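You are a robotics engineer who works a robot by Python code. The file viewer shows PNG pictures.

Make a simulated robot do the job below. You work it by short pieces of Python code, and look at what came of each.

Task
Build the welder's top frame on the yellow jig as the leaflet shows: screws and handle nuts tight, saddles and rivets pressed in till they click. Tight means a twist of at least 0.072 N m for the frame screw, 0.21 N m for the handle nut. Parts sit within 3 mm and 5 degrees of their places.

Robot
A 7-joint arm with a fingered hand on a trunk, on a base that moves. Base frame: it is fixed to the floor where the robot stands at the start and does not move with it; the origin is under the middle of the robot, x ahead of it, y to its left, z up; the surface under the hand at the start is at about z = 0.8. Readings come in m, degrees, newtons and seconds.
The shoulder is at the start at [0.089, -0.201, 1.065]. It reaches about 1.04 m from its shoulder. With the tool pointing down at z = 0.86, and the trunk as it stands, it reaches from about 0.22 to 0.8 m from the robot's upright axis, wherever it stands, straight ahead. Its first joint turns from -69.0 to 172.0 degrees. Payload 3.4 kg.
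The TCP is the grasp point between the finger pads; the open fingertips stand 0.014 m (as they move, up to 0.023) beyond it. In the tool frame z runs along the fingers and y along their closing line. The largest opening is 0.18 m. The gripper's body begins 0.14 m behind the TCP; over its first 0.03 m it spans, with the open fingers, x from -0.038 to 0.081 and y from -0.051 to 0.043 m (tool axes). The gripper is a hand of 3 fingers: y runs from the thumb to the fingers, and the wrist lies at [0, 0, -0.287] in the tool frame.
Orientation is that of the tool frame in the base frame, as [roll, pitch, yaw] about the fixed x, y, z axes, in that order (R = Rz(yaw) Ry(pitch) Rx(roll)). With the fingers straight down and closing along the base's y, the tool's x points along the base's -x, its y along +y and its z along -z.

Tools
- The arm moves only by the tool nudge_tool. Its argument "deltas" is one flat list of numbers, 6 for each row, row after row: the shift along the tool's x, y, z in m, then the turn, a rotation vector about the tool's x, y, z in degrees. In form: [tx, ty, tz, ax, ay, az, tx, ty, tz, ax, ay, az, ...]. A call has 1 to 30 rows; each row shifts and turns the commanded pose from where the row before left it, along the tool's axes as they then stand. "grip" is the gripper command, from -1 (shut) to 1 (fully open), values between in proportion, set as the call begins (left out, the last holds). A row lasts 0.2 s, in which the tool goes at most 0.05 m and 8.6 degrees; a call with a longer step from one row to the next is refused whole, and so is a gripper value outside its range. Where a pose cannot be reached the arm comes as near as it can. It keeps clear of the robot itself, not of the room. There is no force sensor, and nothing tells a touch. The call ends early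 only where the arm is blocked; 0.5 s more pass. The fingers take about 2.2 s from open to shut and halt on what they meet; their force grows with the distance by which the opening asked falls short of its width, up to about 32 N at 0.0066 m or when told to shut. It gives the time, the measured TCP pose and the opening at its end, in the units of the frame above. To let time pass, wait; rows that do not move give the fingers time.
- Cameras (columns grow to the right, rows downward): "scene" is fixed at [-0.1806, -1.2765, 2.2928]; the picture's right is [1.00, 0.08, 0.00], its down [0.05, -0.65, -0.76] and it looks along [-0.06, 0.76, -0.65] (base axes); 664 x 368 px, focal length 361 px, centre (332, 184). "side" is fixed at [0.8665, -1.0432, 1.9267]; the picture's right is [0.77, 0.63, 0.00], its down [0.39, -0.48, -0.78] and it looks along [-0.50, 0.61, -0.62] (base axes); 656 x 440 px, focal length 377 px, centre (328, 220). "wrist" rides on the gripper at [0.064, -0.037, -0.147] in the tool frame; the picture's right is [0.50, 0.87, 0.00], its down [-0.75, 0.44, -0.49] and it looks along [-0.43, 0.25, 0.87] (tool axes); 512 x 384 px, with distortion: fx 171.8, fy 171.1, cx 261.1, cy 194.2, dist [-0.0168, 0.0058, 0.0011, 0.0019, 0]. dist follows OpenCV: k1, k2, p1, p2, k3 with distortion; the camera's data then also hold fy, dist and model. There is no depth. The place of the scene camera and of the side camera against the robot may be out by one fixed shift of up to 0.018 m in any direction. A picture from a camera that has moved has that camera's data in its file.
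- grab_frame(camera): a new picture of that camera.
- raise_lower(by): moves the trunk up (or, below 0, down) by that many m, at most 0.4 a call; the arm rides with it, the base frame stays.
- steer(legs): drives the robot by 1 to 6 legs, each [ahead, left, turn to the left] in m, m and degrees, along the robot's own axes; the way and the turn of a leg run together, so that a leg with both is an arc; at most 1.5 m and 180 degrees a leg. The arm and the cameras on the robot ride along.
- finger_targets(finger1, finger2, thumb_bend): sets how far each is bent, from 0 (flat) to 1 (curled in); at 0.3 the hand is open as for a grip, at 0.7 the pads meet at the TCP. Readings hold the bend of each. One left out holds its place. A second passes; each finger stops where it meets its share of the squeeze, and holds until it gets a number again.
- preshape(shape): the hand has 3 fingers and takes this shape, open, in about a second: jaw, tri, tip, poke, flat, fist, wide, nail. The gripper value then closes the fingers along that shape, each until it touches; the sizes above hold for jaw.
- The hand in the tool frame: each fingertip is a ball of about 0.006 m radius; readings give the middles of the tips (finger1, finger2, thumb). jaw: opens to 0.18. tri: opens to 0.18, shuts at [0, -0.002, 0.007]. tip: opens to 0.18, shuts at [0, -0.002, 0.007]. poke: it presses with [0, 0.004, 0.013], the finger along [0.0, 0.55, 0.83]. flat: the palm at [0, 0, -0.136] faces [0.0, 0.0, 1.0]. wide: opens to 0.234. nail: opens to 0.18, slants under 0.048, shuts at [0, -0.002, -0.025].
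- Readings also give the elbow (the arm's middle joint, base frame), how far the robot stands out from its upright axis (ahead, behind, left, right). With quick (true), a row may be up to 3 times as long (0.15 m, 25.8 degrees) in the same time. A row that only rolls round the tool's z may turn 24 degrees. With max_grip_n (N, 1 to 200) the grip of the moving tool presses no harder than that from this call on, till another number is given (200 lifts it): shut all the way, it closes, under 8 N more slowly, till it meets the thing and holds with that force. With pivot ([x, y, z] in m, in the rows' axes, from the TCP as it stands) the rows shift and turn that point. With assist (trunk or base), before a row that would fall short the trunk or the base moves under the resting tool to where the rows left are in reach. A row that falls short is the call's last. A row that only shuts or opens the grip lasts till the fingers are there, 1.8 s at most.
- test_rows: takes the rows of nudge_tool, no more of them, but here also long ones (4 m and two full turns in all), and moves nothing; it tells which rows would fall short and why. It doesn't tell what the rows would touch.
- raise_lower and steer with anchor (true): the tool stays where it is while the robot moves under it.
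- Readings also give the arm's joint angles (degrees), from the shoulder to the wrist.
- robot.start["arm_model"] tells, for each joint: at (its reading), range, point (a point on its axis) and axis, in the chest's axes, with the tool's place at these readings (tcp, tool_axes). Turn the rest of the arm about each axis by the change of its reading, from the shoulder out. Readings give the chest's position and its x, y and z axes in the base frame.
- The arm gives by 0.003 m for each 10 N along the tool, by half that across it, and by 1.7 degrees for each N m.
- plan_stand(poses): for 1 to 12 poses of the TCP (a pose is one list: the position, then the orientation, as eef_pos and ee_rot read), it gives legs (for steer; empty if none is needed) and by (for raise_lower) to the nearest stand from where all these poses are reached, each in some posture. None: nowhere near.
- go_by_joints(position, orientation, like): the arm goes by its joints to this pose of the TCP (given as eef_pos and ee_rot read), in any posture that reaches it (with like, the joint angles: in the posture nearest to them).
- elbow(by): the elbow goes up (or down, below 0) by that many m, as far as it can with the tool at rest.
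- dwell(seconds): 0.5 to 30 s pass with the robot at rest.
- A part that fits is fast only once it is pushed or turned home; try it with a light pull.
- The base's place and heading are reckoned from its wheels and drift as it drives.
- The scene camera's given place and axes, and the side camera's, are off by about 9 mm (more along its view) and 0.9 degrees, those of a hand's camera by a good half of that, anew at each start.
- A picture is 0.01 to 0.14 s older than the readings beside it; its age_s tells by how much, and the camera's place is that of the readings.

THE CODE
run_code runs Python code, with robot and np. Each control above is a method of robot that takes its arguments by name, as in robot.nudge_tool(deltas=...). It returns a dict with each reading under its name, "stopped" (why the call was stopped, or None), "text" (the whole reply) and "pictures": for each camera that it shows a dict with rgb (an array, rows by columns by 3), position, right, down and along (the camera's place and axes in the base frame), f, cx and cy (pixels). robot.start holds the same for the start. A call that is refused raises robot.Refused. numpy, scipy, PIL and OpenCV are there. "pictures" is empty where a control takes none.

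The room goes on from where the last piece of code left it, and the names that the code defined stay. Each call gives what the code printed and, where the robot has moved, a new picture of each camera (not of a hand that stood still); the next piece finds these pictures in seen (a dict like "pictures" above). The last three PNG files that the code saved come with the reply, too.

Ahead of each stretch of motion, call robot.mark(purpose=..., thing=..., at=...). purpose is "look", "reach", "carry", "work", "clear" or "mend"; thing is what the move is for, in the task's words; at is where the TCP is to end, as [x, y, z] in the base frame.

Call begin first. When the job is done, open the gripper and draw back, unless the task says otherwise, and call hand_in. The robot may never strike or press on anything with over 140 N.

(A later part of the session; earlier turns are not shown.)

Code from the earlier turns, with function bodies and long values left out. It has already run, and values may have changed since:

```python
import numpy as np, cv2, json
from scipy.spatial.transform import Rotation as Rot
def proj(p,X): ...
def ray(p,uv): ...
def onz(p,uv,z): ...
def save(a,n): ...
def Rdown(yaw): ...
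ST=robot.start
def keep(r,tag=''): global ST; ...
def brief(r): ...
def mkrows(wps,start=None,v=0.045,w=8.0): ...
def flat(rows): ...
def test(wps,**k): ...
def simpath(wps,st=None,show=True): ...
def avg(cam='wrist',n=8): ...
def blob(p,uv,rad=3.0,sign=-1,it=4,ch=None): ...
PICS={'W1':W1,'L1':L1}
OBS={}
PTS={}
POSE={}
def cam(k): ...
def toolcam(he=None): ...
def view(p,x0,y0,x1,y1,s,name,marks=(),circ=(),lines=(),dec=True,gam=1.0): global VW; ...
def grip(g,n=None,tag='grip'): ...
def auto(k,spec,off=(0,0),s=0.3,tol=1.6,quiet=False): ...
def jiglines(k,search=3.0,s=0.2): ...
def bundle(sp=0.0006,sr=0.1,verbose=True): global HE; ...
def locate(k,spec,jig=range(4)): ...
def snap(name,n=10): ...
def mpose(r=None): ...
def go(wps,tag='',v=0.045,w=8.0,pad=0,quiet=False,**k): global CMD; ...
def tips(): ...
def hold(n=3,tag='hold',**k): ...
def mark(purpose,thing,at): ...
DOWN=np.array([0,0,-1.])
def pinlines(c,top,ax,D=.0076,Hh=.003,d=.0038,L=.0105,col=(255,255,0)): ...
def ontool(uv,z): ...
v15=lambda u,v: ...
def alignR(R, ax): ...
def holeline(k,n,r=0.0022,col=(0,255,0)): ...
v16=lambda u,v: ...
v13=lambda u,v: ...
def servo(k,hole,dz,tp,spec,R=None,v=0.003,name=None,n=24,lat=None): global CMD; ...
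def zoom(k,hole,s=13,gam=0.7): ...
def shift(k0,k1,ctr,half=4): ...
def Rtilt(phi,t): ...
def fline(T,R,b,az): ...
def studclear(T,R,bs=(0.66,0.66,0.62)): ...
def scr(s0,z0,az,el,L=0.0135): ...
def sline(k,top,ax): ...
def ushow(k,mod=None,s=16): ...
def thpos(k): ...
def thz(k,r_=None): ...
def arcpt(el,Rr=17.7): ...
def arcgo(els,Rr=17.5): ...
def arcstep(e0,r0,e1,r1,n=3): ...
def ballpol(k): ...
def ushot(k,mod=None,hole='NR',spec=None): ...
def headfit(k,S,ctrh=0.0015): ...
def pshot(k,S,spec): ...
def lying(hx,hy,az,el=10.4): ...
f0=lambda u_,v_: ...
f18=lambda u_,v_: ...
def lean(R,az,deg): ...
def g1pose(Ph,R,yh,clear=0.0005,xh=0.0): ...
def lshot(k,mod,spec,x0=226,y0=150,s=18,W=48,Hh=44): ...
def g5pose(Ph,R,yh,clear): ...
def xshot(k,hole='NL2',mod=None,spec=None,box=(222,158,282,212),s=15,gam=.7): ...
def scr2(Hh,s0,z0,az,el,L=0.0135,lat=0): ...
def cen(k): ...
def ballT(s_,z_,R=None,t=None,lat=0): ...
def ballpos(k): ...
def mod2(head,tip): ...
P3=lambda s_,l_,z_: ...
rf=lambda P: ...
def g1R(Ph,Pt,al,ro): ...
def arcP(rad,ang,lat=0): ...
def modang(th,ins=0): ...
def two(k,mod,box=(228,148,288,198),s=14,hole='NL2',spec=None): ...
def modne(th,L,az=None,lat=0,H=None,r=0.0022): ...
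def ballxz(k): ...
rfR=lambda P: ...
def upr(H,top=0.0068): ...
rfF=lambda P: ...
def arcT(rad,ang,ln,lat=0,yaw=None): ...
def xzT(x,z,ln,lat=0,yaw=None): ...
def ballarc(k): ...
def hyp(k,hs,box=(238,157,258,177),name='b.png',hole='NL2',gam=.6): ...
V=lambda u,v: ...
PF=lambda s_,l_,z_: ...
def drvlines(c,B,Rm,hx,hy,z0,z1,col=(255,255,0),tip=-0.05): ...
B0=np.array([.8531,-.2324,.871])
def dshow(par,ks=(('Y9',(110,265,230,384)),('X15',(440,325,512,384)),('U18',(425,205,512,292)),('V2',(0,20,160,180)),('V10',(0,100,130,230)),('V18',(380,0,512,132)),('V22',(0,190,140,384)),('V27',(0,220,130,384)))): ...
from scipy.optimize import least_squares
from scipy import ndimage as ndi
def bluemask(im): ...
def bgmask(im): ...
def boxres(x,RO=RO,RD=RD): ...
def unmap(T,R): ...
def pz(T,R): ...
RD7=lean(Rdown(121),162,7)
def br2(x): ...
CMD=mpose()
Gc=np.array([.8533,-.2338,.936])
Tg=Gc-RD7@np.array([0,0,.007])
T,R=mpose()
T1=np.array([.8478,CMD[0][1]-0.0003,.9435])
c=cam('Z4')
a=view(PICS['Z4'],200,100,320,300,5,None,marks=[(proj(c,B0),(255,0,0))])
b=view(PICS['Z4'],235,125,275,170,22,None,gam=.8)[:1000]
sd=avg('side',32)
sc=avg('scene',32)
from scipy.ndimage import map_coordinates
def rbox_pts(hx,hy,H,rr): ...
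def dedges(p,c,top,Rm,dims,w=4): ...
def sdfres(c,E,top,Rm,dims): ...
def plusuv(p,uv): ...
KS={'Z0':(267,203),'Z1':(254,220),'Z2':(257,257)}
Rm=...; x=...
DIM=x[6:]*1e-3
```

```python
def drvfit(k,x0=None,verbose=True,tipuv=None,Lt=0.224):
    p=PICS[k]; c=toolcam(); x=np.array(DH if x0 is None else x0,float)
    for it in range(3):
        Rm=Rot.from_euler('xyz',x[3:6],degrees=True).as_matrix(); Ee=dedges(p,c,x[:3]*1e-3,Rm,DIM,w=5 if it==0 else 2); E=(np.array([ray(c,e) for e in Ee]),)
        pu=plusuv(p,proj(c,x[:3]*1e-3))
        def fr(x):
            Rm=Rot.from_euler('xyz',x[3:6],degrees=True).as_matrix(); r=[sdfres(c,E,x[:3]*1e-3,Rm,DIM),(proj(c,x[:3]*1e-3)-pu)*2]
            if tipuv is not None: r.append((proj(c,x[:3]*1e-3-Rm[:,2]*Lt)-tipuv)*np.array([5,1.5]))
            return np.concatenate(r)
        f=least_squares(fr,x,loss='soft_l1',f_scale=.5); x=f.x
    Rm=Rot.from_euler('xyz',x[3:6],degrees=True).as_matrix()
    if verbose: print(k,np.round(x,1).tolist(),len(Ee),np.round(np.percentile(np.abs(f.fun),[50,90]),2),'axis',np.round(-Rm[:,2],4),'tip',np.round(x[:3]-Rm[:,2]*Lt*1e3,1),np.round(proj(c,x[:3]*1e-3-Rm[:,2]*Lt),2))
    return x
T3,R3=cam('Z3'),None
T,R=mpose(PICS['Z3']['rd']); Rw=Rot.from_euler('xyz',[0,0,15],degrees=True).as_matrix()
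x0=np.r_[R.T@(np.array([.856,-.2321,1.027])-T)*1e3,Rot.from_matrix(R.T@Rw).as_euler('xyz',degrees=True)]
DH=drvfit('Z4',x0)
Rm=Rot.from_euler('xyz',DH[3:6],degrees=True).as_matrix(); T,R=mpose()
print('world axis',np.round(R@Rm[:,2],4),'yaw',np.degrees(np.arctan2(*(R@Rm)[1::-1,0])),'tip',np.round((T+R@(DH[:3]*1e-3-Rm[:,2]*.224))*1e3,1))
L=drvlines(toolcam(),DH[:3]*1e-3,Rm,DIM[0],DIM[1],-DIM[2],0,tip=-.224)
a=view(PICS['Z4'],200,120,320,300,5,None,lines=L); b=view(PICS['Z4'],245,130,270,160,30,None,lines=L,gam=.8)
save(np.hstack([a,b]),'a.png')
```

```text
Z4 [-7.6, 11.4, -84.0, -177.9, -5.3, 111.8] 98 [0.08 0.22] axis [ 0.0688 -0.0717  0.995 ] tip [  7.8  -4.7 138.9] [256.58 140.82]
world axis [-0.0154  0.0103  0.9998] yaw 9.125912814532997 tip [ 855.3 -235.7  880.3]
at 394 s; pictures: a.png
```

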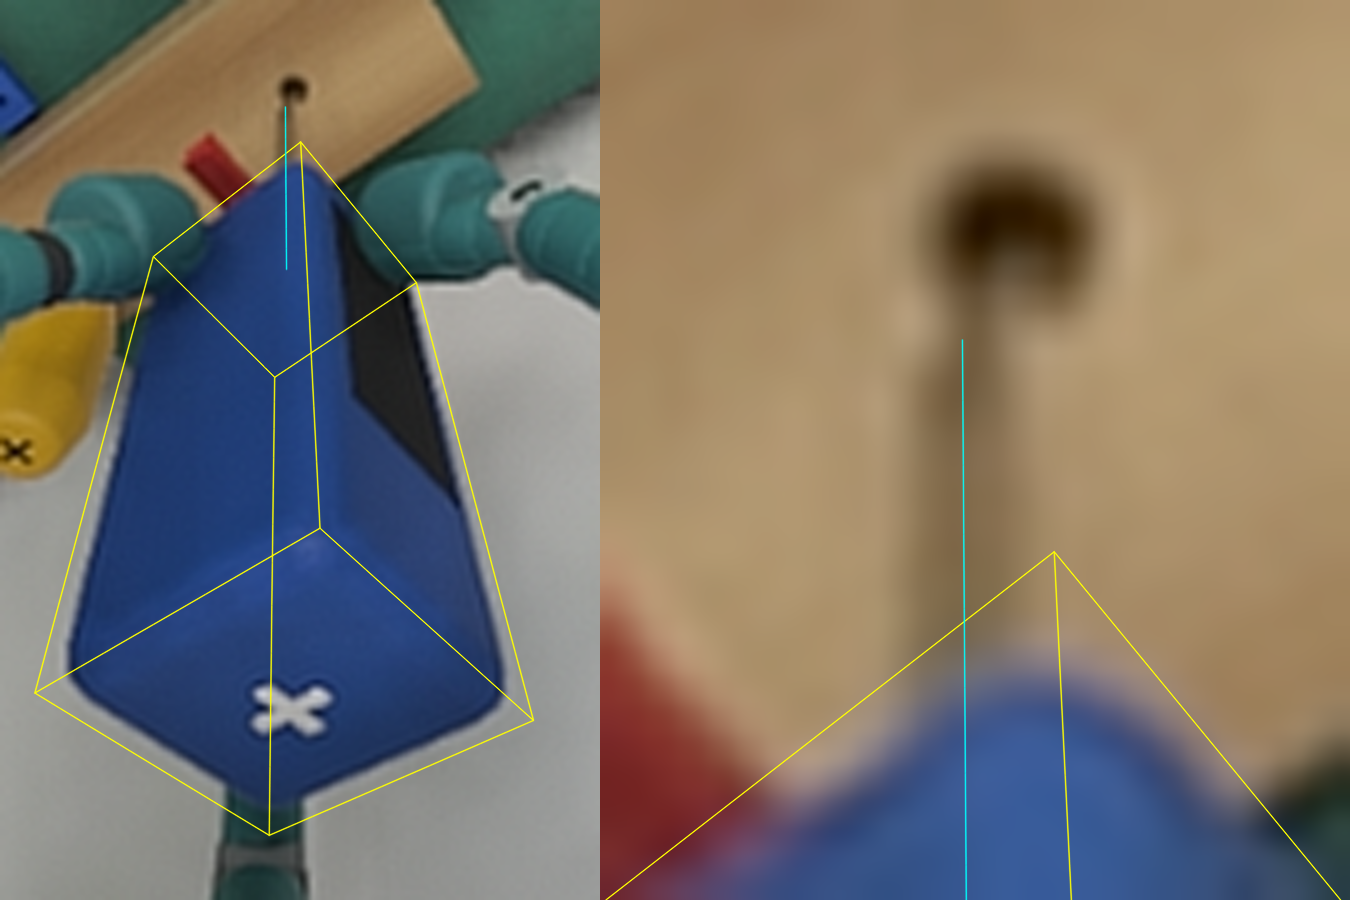

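```python
def drvR(yaw,x=None):
    x=DH if x is None else x; a=-Rot.from_euler('xyz',x[3:6],degrees=True).as_matrix()[:,2]; R=Rdown(yaw); w=R@a; ax=np.cross(w,[0,0,-1.]); s=np.linalg.norm(ax)
    return Rot.from_rotvec(ax/s*np.arcsin(s)).as_matrix()@R
LT=0.226
def drvtip(x=None):
    x=DH if x is None else x; return x[:3]*1e-3-Rot.from_euler('xyz',x[3:6],degrees=True).as_matrix()[:,2]*LT
tD=drvtip(); Rs=drvR(215); print(np.round(tD*1e3,1))
T,R=CMD; HFR=PTS['FR'].copy()
P0=T+R@tD
Ta=HFR+[0,0,0.030]-Rs@tD
Rm_=drvR(135); Rm2=drvR(195)
wps=[(T+[-.002,0,.010],RD7,0.01),(P0+[-.05,.03,.025]-Rm_@tD,Rm_,0.03),(HFR+[.04,-.025,.05]-Rm2@tD,Rm2,0.04),(Ta,Rs,0.02)]
test(wps)
mark('carry','cordless driver',Ta)
go(wps,'Z5',pad=1)
snap('Z5',32); c=cam('Z5'); print(tips()); DH=drvfit('Z5')
view(PICS['Z5'],0,0,512,384,3,'b.png',marks=[(proj(c,PTS[n]),(255,0,0)) for n in ('Fr','Fm2','Fl2','Nr2','Nm2','Nl2','FR','FL2','NL2','NR2')])
```

```text
[  7.9  -4.9 140.9]
15 rows: would fall short: row 8, 9 (row 8: joint 1, 6 at its end (1 is at the shoulder); short by 0.017 m and 4.0 degrees; another posture of the arm reaches the last pose; with assist the robot looks for a place from which the rows are in reach)
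fingertips at the last pose, as now bent (base frame): [[0.53, -0.058, 0.996], [0.569, -0.026, 0.998], [0.567, -0.074, 0.995]]
t 395.8 pos [ 705.4 -146.6 1033.2] w 0.0432 q [ 169   82 -125   76  -90  116  141] err [148.6 -95.3  31.9] [  0.26  -0.07 -52.53]
[[21.9, 13.8, 5.4], [-29.6, 17.5, 6.8], [0.1, -20.2, 5.2]]
Z5 [-7.2, 11.1, -84.1, -177.8, -5.3, 111.4] 83 [0.09 0.22] axis [ 0.0694 -0.0727  0.9949] tip [  8.4  -5.2 138.8] [256.48 140.37]
at 396 s; pictures: scene, wrist, side, b.png
```

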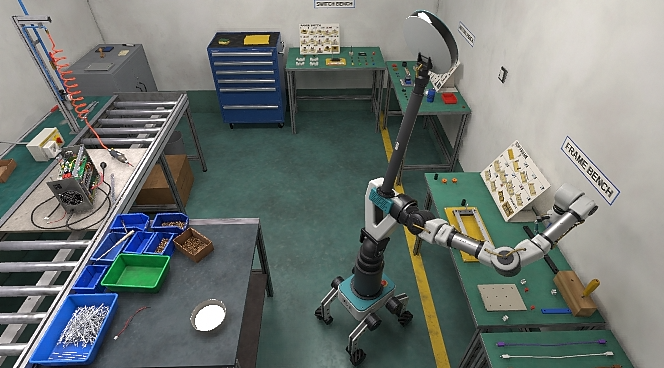

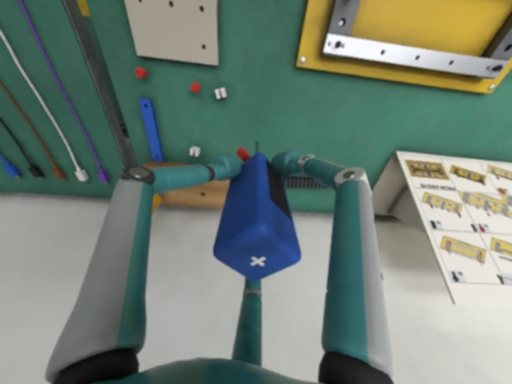

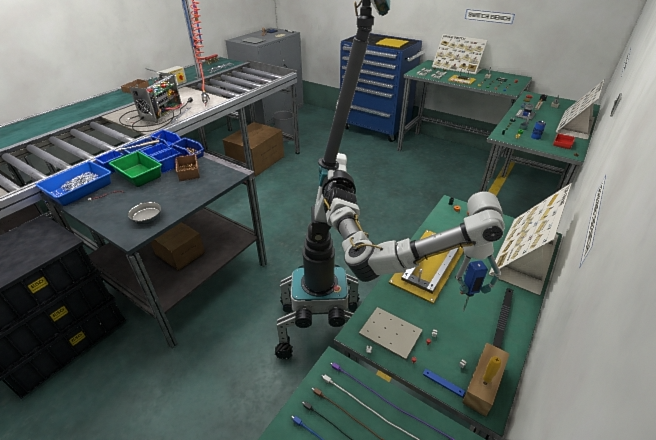

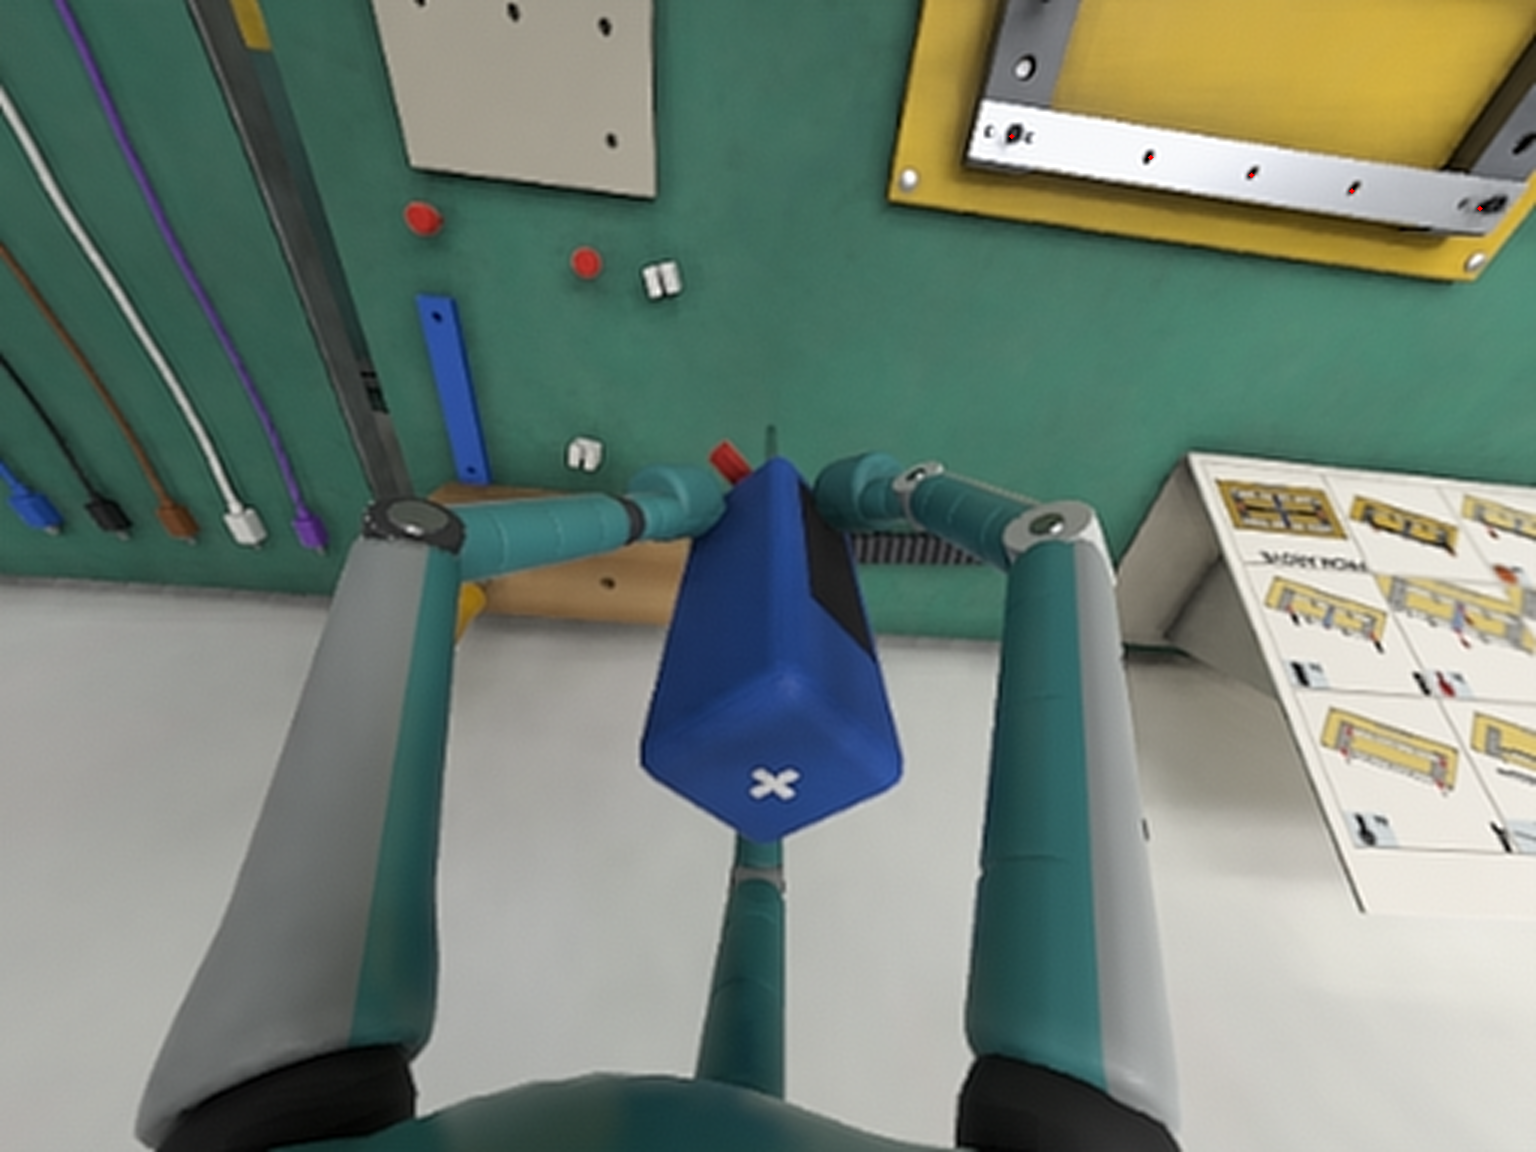

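```python
def ok(wps,**k):
    rows,_=mkrows(wps,v=1,w=180); t=robot.test_rows(deltas=flat(rows))['text'].split('\n')[0]
    if not t.startswith('every'): print('NOT OK:',t); return False
    return True
mark('carry','cordless driver',Ta)
r=keep(robot.raise_lower(by=0.13,anchor=True),'raise'); brief(r); print(r['chest position'],r['elbow'])
CMD=mpose(); T,R=CMD
wps=[(HFR+[.04,-.025,.05]-Rm2@tD,Rm2,0.04),(Ta,Rs,0.02)]
print(ok(wps+[(PTS['FL2']+[0,0,.03]-Rs@tD,Rs),(PTS['FL2']+[0,0,.075]-Rs@tD,Rs),(PTS['NL2']+[0,0,.075]-Rs@tD,Rs),(PTS['NR2']+[0,0,.03]-Rs@tD,Rs),(PTS['NR2']+[0,0,.075]-Rs@tD,Rs),(B0+[0,0,.02]-drvR(121)@tD,drvR(121))]))
o=simpath(wps)
```

```text
t 398.4 stop None pos [0.7065, -0.1528, 1.0305] rot [175.6, 3.8, 162.3] w 0.0424 q [152.7, 83.3, -136.7, 78.5, -87.4, 96.9, 142.4] base [-0.0472, -0.0226, 42.2]
[-0.0277, -0.0114, 1.1993] [0.4083, -0.3887, 1.2421]
True
[ 151   83 -136   81  -86   96  140] 0.0
[ 152   84 -136   85  -86   96  137] 0.0
[ 152   85 -136   89  -86   97  135] 0.0
[ 153   86 -136   92  -86   97  133] 0.0
[ 153   86 -135   96  -85   97  131] 0.0
[ 153   86 -135   99  -84   97  129] 0.0
[ 152   86 -135  100  -84   96  125] 0.0
[ 151   86 -135  102  -83   96  122] 0.0
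[ 150   86 -135  103  -83   95  118] 0.0
[ 149   86 -135  105  -82   94  115] 0.0
[ 149   86 -135  105  -82   94  115] 0.0
at 398 s; pictures: scene, wrist, side
```

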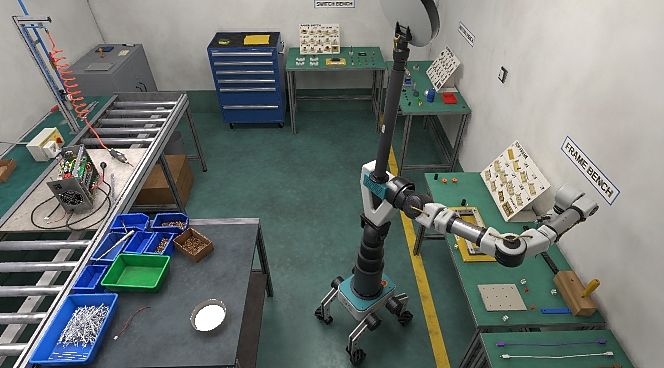

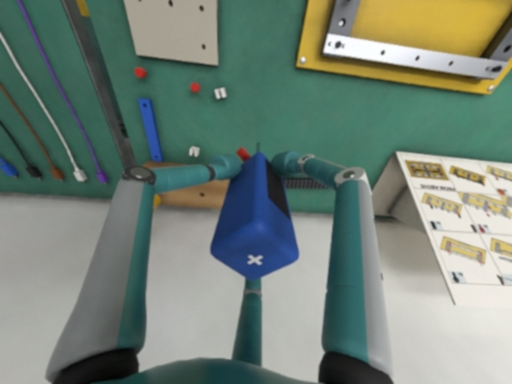

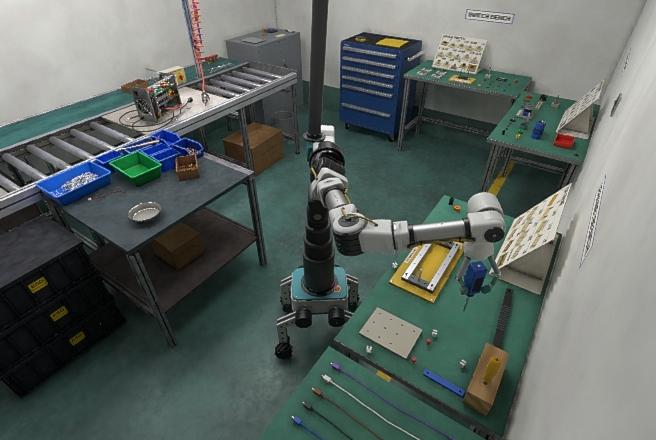

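```python
snap('Z6',16); DH=drvfit('Z6'); print(tips()); tD=drvtip(); Rs=drvR(215); Rm2=drvR(197)
Ta=HFR+[0,0,0.028]-Rs@tD
wps=[(HFR+[.04,-.025,.048]-Rm2@tD,Rm2,0.035),(Ta,Rs,0.018)]
assert ok(wps)
go(wps,'Z7',pad=1)
snap('Z7',32); c=cam('Z7'); print(tips()); DH=drvfit('Z7')
view(PICS['Z7'],0,0,512,384,3,'b.png',marks=[(proj(c,PTS[n]),(255,0,0)) for n in ('Fr','Fm2','Fl2','Nr2','Nm2','Nl2','FR','FL2','NL2','NR2')])
```

```text
Z6 [-7.0, 9.0, -84.1, -177.5, -4.1, 110.9] 81 [0.07 0.22] axis [ 0.0663 -0.0512  0.9965] tip [  7.9  -2.5 139.1] [257.78 141.4 ]
[[21.9, 13.8, 5.4], [-29.6, 17.5, 6.8], [-0.3, -21.3, 5.6]]
t 401.5 pos [ 556.8  -50.8 1002.6] w 0.0423 q [ 146   86 -131  106  -83   96  116] err [-0.1 -0.3  3. ] [0.02 0.41 0.03]
[[21.9, 13.8, 5.4], [-29.6, 17.5, 6.8], [-0.3, -21.3, 5.6]]
Z7 [-7.2, 8.8, -83.5, -177.5, -3.7, 110.2] 42 [0.17 1.13] axis [ 0.0625 -0.0459  0.997 ] tip [  6.8  -1.5 139.8] [258.   142.22]
at 402 s; pictures: scene, wrist, side, b.png
```

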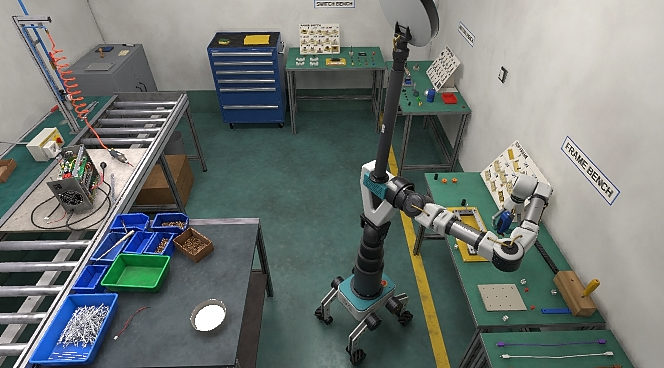

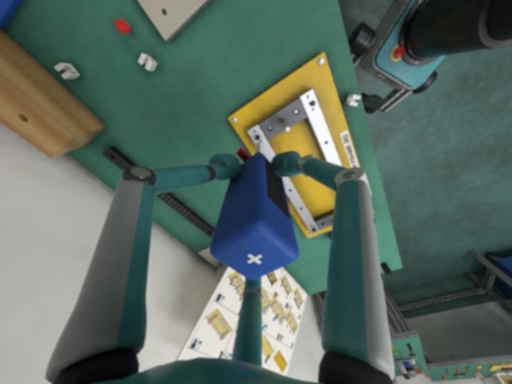

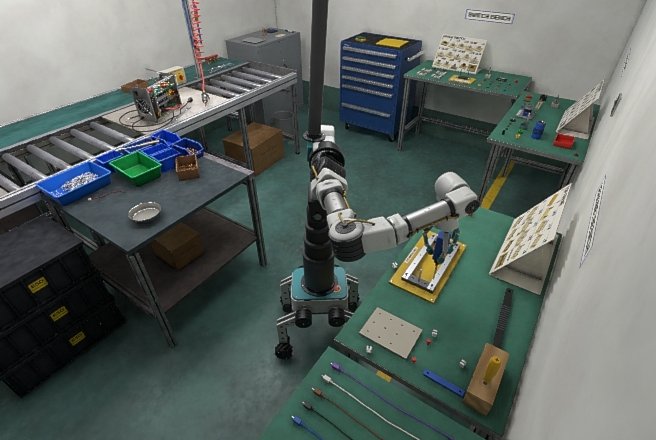

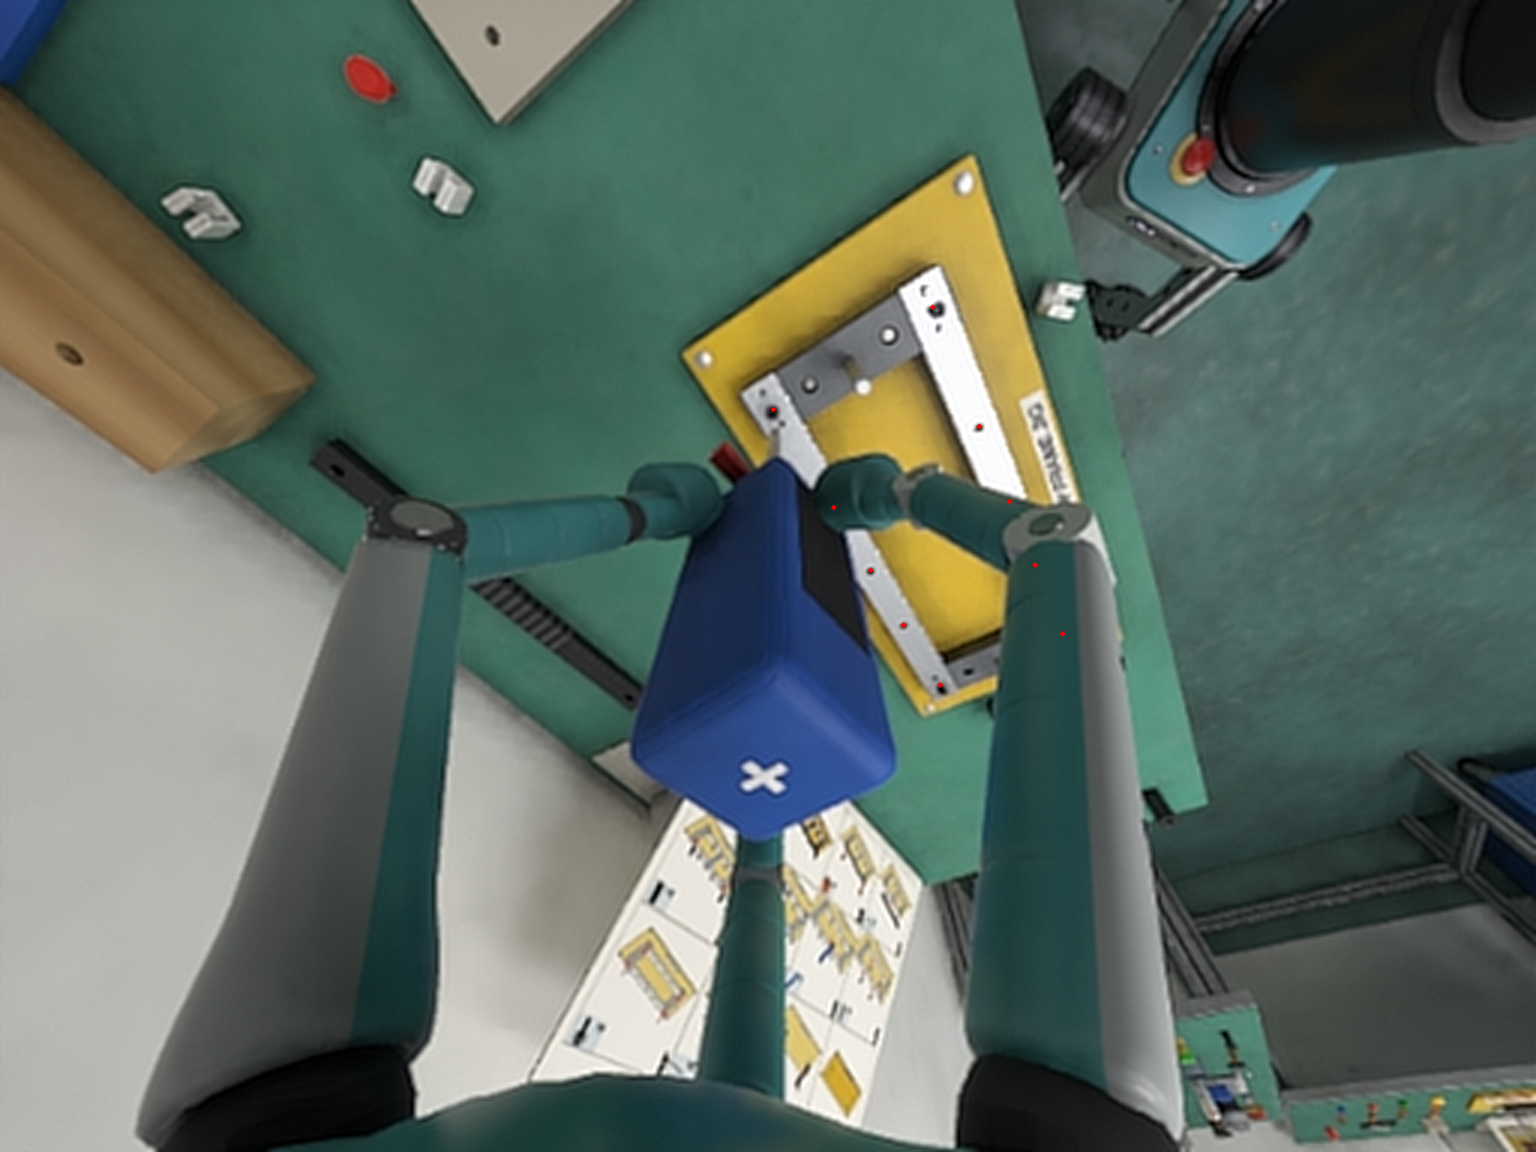

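```python
def dedges(p,c,top,Rm,dims,w=4):
    im=(p['f32'] if 'f32' in p else p['rgb'].astype(np.float32)); uv=proj(c,top+rbox_pts(*dims)@Rm.T).astype(np.float32)
    h=cv2.convexHull(uv)[:,0]; h=np.vstack([h,h[:1]]); s=np.r_[0,np.cumsum(np.linalg.norm(np.diff(h,axis=0),axis=1))]; ss=np.arange(0,s[-1],2.0)
    P=np.c_[np.interp(ss,s,h[:,0]),np.interp(ss,s,h[:,1])]; t=np.roll(P,-1,0)-np.roll(P,1,0); n=np.c_[t[:,1],-t[:,0]]; n/=np.linalg.norm(n,axis=1,keepdims=True); n*=np.sign(((P-P.mean(0))*n).sum(1))[:,None]
    out=[]; o=np.arange(-w-2,w+2.01,.25)
    for a,b in zip(P,n):
        if 154<a[1]<177 or (a[1]>272 and 243<a[0]<263) or (a[1]<160 and a[0]<251): continue
        q=a+o[:,None]*b; col=np.stack([map_coordinates(im[...,i],[q[:,1],q[:,0]],order=1) for i in range(3)],1); ci,co=col[:3].mean(0),col[-3:].mean(0)
        if not((ci[2]>ci[0]*1.5 and ci[2]>ci[1]*1.3) or ci.max()<60): continue
        L=col@[.3,.6,.1]
        if L[-3:].mean()-L[:3].mean()<35 or np.ptp(L[-6:])>20: continue
        g=np.gradient(ndi.gaussian_filter1d(L,2)); i=np.argmax(g[4:-4])+4
        ww=np.clip(g[max(i-6,0):i+7],0,None)**2; out.append(a+b*(o[max(i-6,0):i+7]*ww).sum()/ww.sum())
    return np.array(out)
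ims=[]; FIT={}
for k in ('Z5','Z6','Z7'):
    FIT[k]=x=drvfit(k,Lt=LT); Rm=Rot.from_euler('xyz',x[3:6],degrees=True).as_matrix()
    ims.append(view(PICS[k],247,130,268,158,28,None,gam=.9,marks=[(proj(toolcam(),drvtip(x)),(255,0,0))]))
save(np.hstack(ims),'a.png')
DSP=[(n,0.002,-1,[0,0,1]) for n in ('Nr2','Fm2','Fl2')]
locate('Z7',DSP)
```

```text
Z5 [-7.1, 11.0, -84.0, -178.3, -5.0, 111.4] 116 [0.08 0.24] axis [ 0.06   -0.0703  0.9957] tip [  6.5  -4.8 141. ] [256.17 141.19]
Z6 [-6.8, 8.9, -84.0, -178.0, -3.7, 110.9] 116 [0.06 0.24] axis [ 0.0551 -0.0487  0.9973] tip [  5.6  -2.1 141.3] [257.37 142.43]
Z7 [-6.5, 8.5, -83.9, -177.9, -3.5, 110.6] 86 [0.09 0.36] axis [ 0.0556 -0.045   0.9974] tip [  6.1  -1.7 141.5] [257.71 142.29]
Nr2 [-0.1  0.5] ; Fm2 [-0.   0.4] ; Fl2 [0.1 0.3] ; 
JcLn-JcLf:26 JcLf-JcRf:35 JcRf-JcRn:70 JcRn-JcLn:25 
HE [ 0.94  9.3  -4.95] [ 0.254 -0.259  0.033] cost 489.5 2374 ('B', [-0.1, 6.5, 0.2], [0.04, -0.07, 0.12])
Z7 n 3 rms 0.10 d [-0.2 -0.2 -0.6] [-0.08 -0.02 -0.  ] sd [0.3 0.3 0.4] [] lines [[-0.3, 0.1], [0.0, -0.1], [-0.0, -0.0], [-0.0, -0.1]]
at 402 s; pictures: a.png
```

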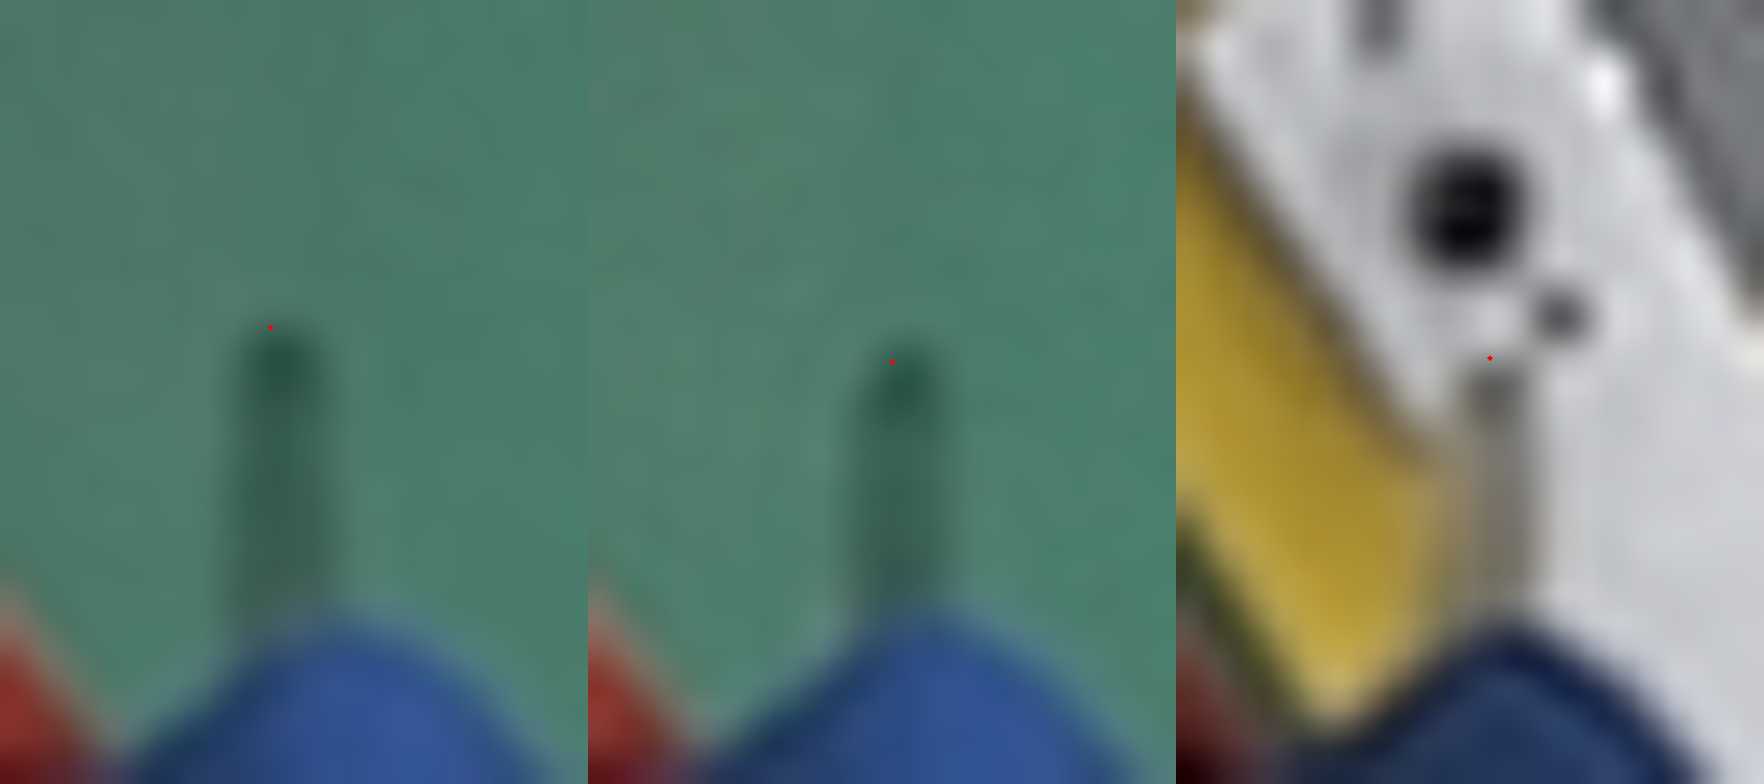

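```python
def tipT(x):
    t=drvtip(x); c=toolcam(); uv=proj(c,t)+[0.35,0.2]; return onz(c,uv,t[2])
def headW(k,H,zc=0.0054,rad=3.6):
    c=cam(k); u=blob(PICS[k],proj(c,H+[0,0,zc]),rad,-1); return onz(c,u,H[2]+zc),u
DH=FIT['Z7']; tD=tipT(DH); Rs=drvR(215)
h,u=headW('Z7',HFR); print(np.round((h-HFR)*1e3,1),u,np.round(tD*1e3,1))
SFR=np.r_[h[:2],HFR[2]+0.007]
def dshot(k,S,spec=None,s=26,box=(245,128,271,156),H=None):
    global DH,tD
    snap(k,32); auto(k,spec or DSP,quiet=True); jiglines(k); bundle(verbose=False); DH=drvfit(k,Lt=LT,verbose=False); FIT[k]=DH; tD=tipT(DH); T,R=POSE[k]; c=cam(k)
    ax=R@Rot.from_euler('xyz',DH[3:6],degrees=True).as_matrix()[:,2]
    print(k,'t',ST['time'],'w',ST['gripper_width'],'tip-head',np.round((T+R@tD-S)*1e3,1),'pose-cmd',np.round((T-CMD[0])*1e3,1),'DH',np.round(DH,1).tolist(),'lean',np.round(np.degrees(ax[:2]),1),'n',sum(1 for o in OBS if o[0]==k))
    a=view(PICS[k],*box,s,None,gam=.9,marks=[(proj(toolcam(),tD),(255,0,0)),(proj(c,S),(0,255,0))],lines=sline(k,S,DOWN)[:1]); b=view(PICS[k],*box,s,None,gam=.9)
    save(np.hstack([a,b]),'a.png')
CMD=POSE['Z7']
Tg=SFR+[0,0,0.005]-Rs@tD
mark('work','frame screw',SFR-[0,0,.006]-Rs@tD)
go([(Tg,Rs,0.005,1)],'Z8',pad=1)
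dshot('Z8',SFR)
```

```text
[ 0.6 -0.5  5.4] [256.88112775 137.10015082] [  6.1  -1.  141.5]
t 403.2 pos [558.4 -51.1 982.9] w 0.0422 q [ 145   87 -132  106  -84   94  116] err [ 0.8  0.8 -0.9] [ 0.08  0.07 -0.  ]
Z8 t 403.2 w 0.0422 tip-head [0.7 0.5 4.7] pose-cmd [ 0.7  0.1 -0.5] DH [-6.5, 8.6, -84.1, -178.0, -3.6, 110.7] lean [ 0.  -0.1] n 3
at 403 s; pictures: scene, wrist, side, a.png
```

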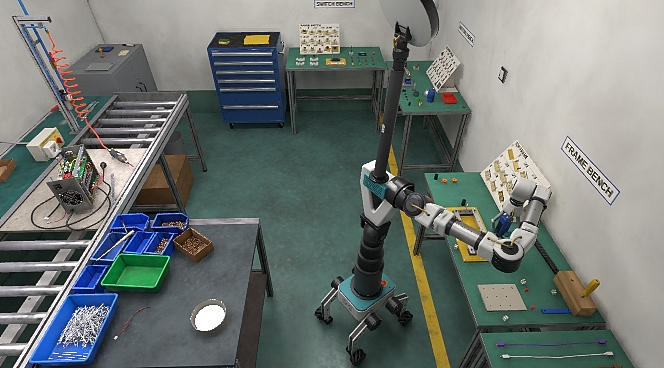

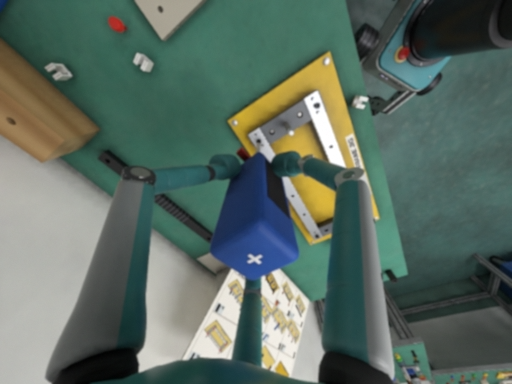

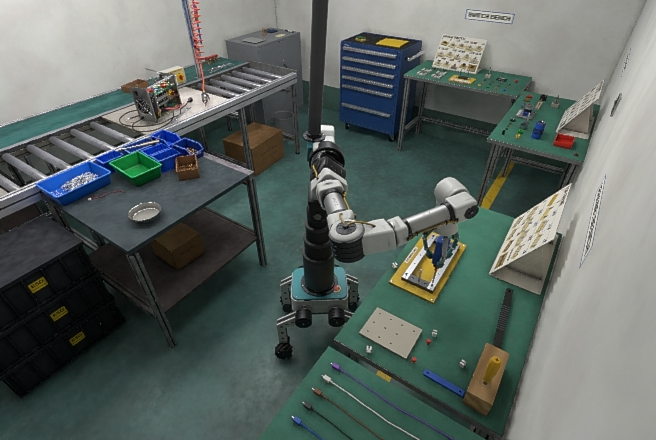

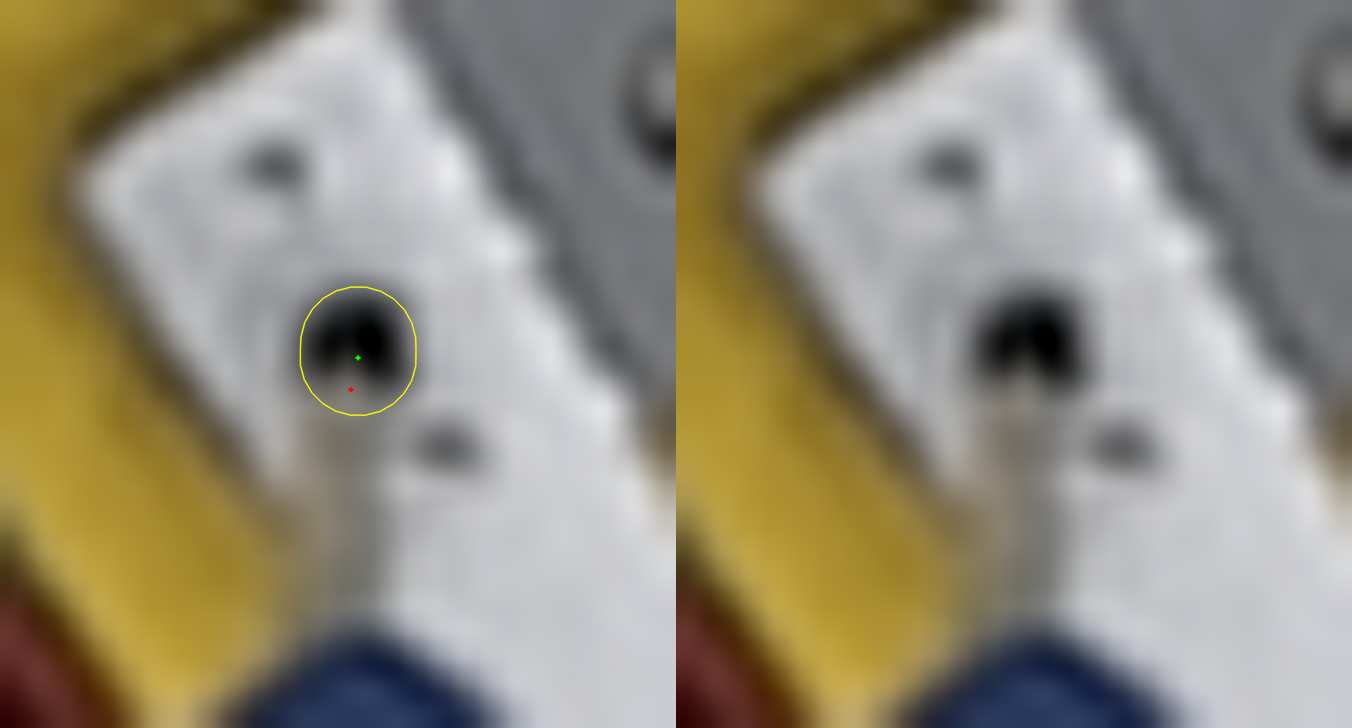

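```python
CMD=POSE['Z8']
Tg=SFR+[0,0,-0.001]-Rs@tD
go([(Tg+[0,0,0.004],Rs,0.002),(Tg,Rs,0.0015)],'Z9',pad=1)
dshot('Z9',SFR); print(tips())
```

```text
t 404.8 pos [558.  -52.1 978.8] w 0.042 q [ 144   87 -132  107  -85   94  116] err [ 0.5 -0.3  1.2] [ 0.08  0.07 -0.  ]
Z9 t 404.8 w 0.042 tip-head [-1.1  1.  -0.6] pose-cmd [-0.5 -0.3  0.6] DH [-6.3, 8.3, -83.9, -177.9, -3.3, 110.1] lean [ 0.2 -0.4] n 3
[[21.9, 13.8, 5.4], [-27.6, 18.1, 7.1], [-0.3, -21.3, 5.6]]
at 405 s; pictures: scene, wrist, side, a.png
```

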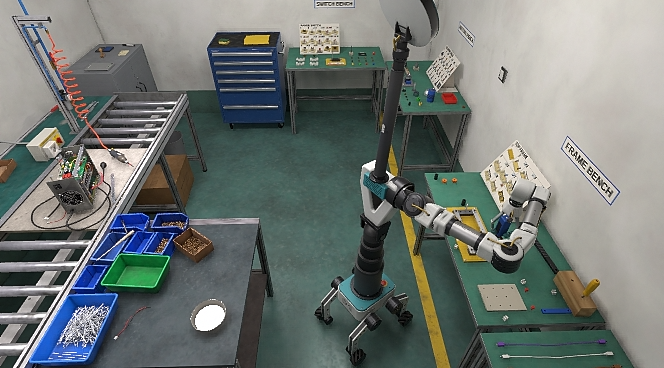

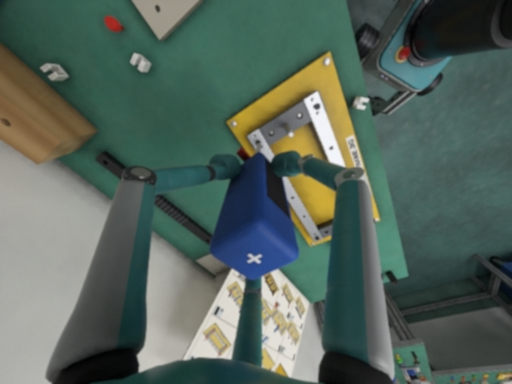

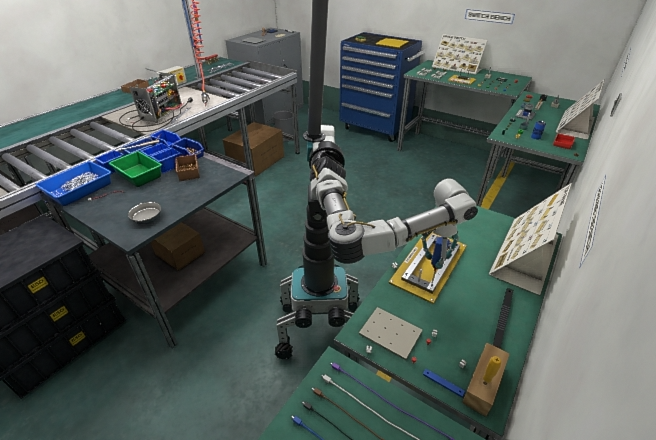

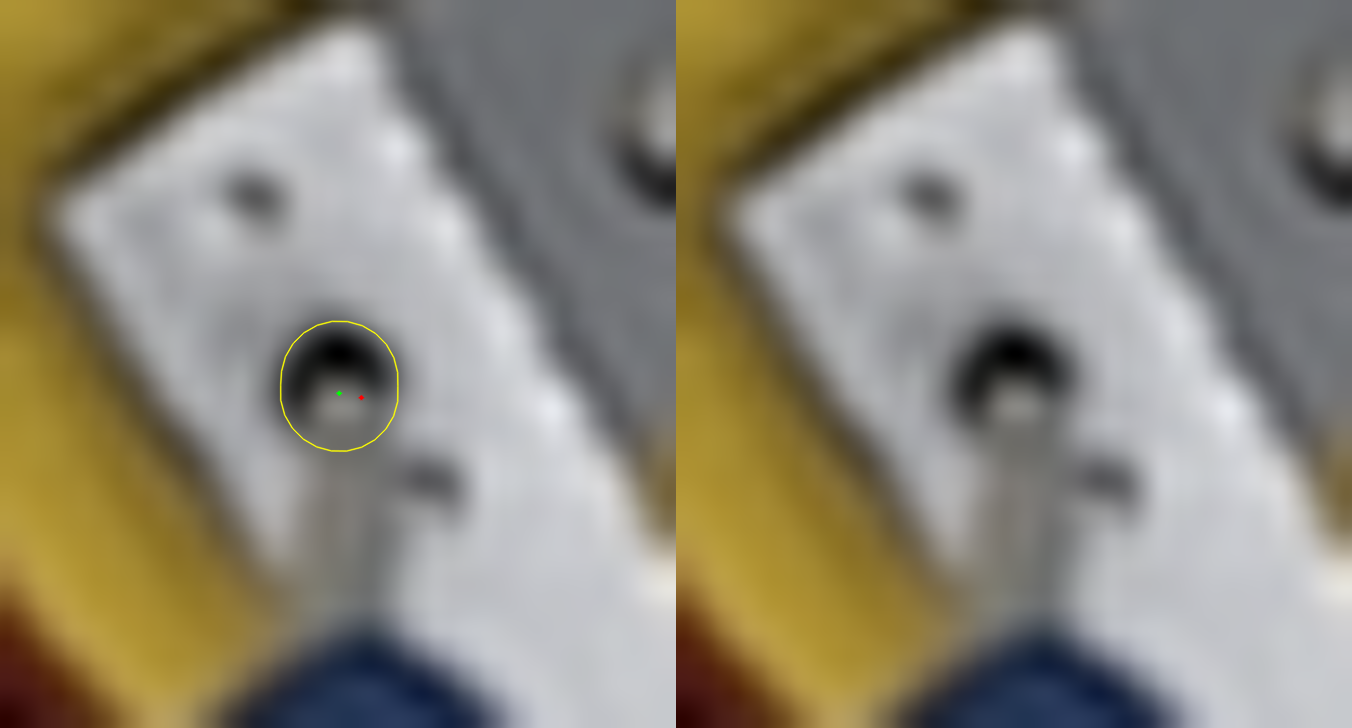

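```python
T,R=CMD
go([(T+[0,0,-0.003],Rs,0.001)],'Z10',pad=2)
dshot('Z10',SFR); print(tips(),[np.round(mpose()[0]*1e3,1)])
fs=[robot.grab_frame(camera='wrist') for i in range(6)]; print([f['time'] for f in fs])
```

```text
t 406.5 pos [557.1 -51.6 975. ] w 0.0415 q [ 144   87 -132  107  -85   93  116] err [-0.4  0.2  0.3] [ 0.08  0.07 -0.  ]
Z10 t 406.5 w 0.0415 tip-head [-1.1  1.4 -3.7] pose-cmd [-0.4  0.   0.4] DH [-6.3, 8.3, -84.0, -177.9, -3.2, 110.2] lean [ 0.2 -0.5] n 3
[[21.9, 13.8, 5.4], [-27.6, 18.1, 7.1], [-0.3, -21.3, 5.6]] [array([557.1, -51.6, 975. ])]
Traceback (most recent call last):
  File "code275", line 4, in <module>
    fs=[robot.grab_frame(camera='wrist') for i in range(6)]; print([f['time'] for f in fs])
                                                                    ~^^^^^^^^
KeyError: 'time'
at 406 s; pictures: scene, wrist, side, a.png
```

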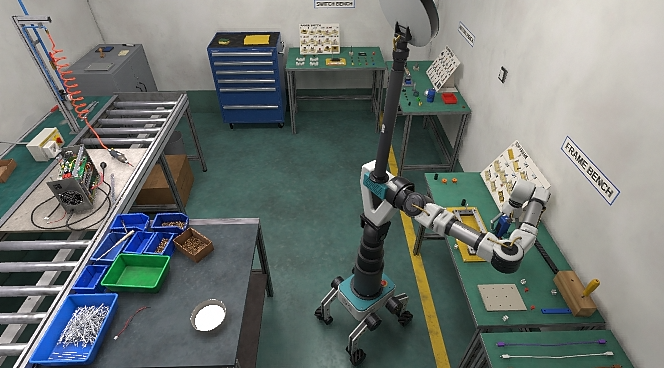

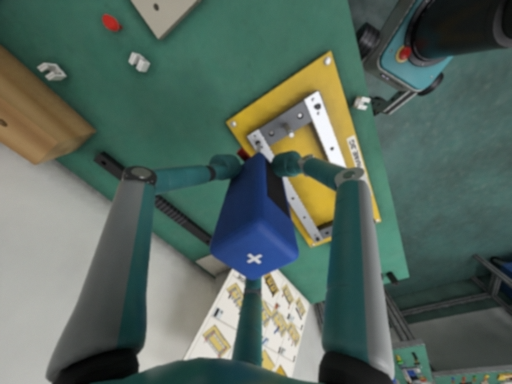

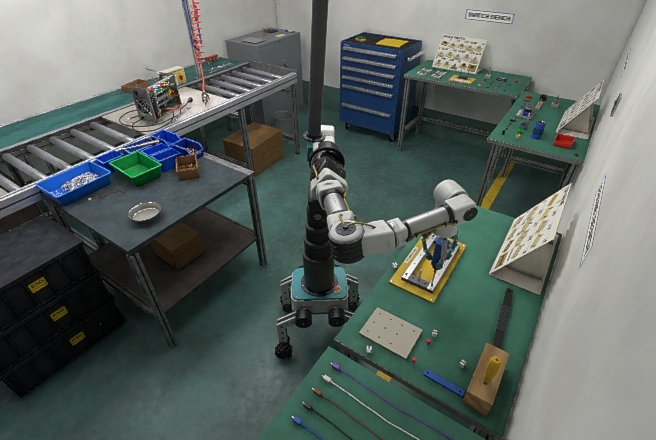

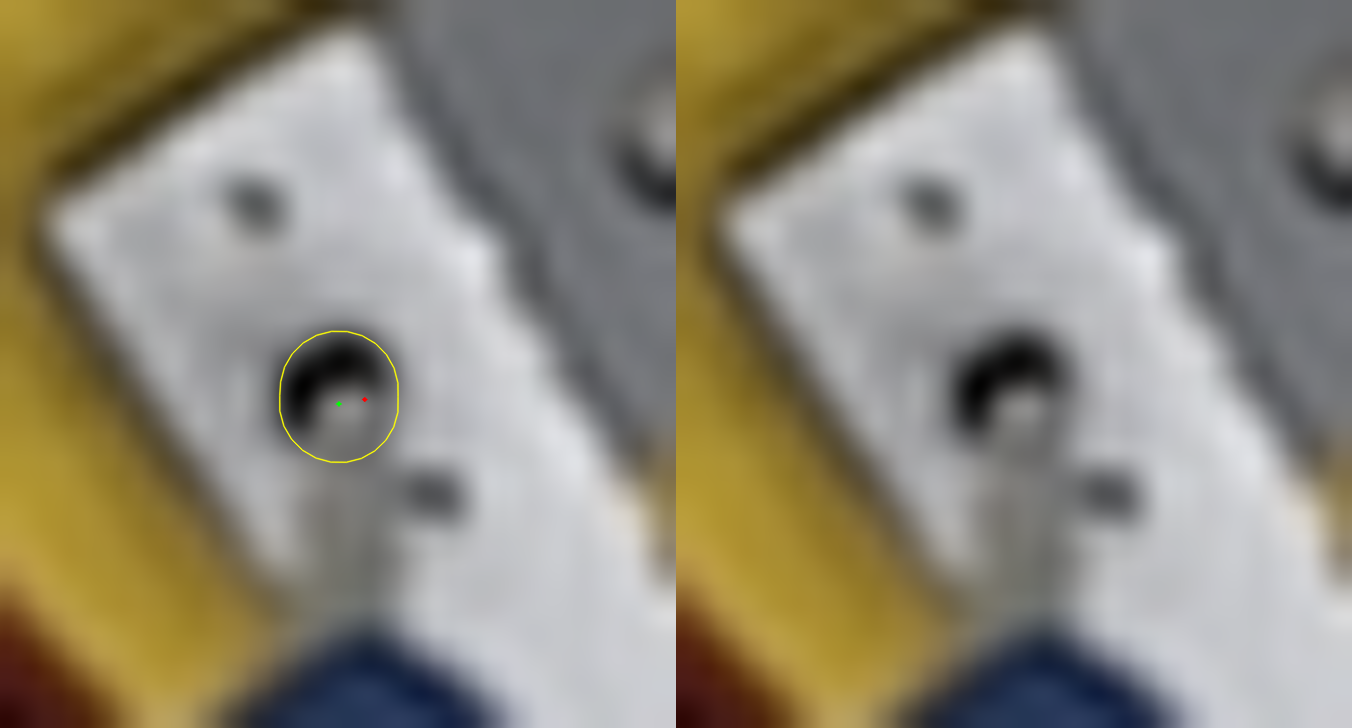

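```python
T,R=CMD
go([(T+[0.0007,-0.0005,-0.003],Rs,0.001)],'Z11',pad=3)
dshot('Z11',SFR); print(tips(),[np.round(mpose()[0]*1e3,1)])
```

```text
t 408.5 pos [557.  -52.6 973.1] w 0.0415 q [ 144   87 -132  107  -85   93  116] err [-1.2 -0.3  1.4] [ 0.14 -0.   -0.  ]
Z11 t 408.5 w 0.0415 tip-head [ 0.1  1.  -5.8] pose-cmd [-0.6 -0.   1.3] DH [-5.9, 8.6, -84.0, -178.2, -3.3, 110.4] lean [-0.2 -0.5] n 3
[[21.9, 13.8, 5.4], [-27.6, 18.1, 7.1], [-0.3, -21.3, 5.6]] [array([557. , -52.6, 973.1])]
at 409 s; pictures: scene, wrist, side, a.png
```

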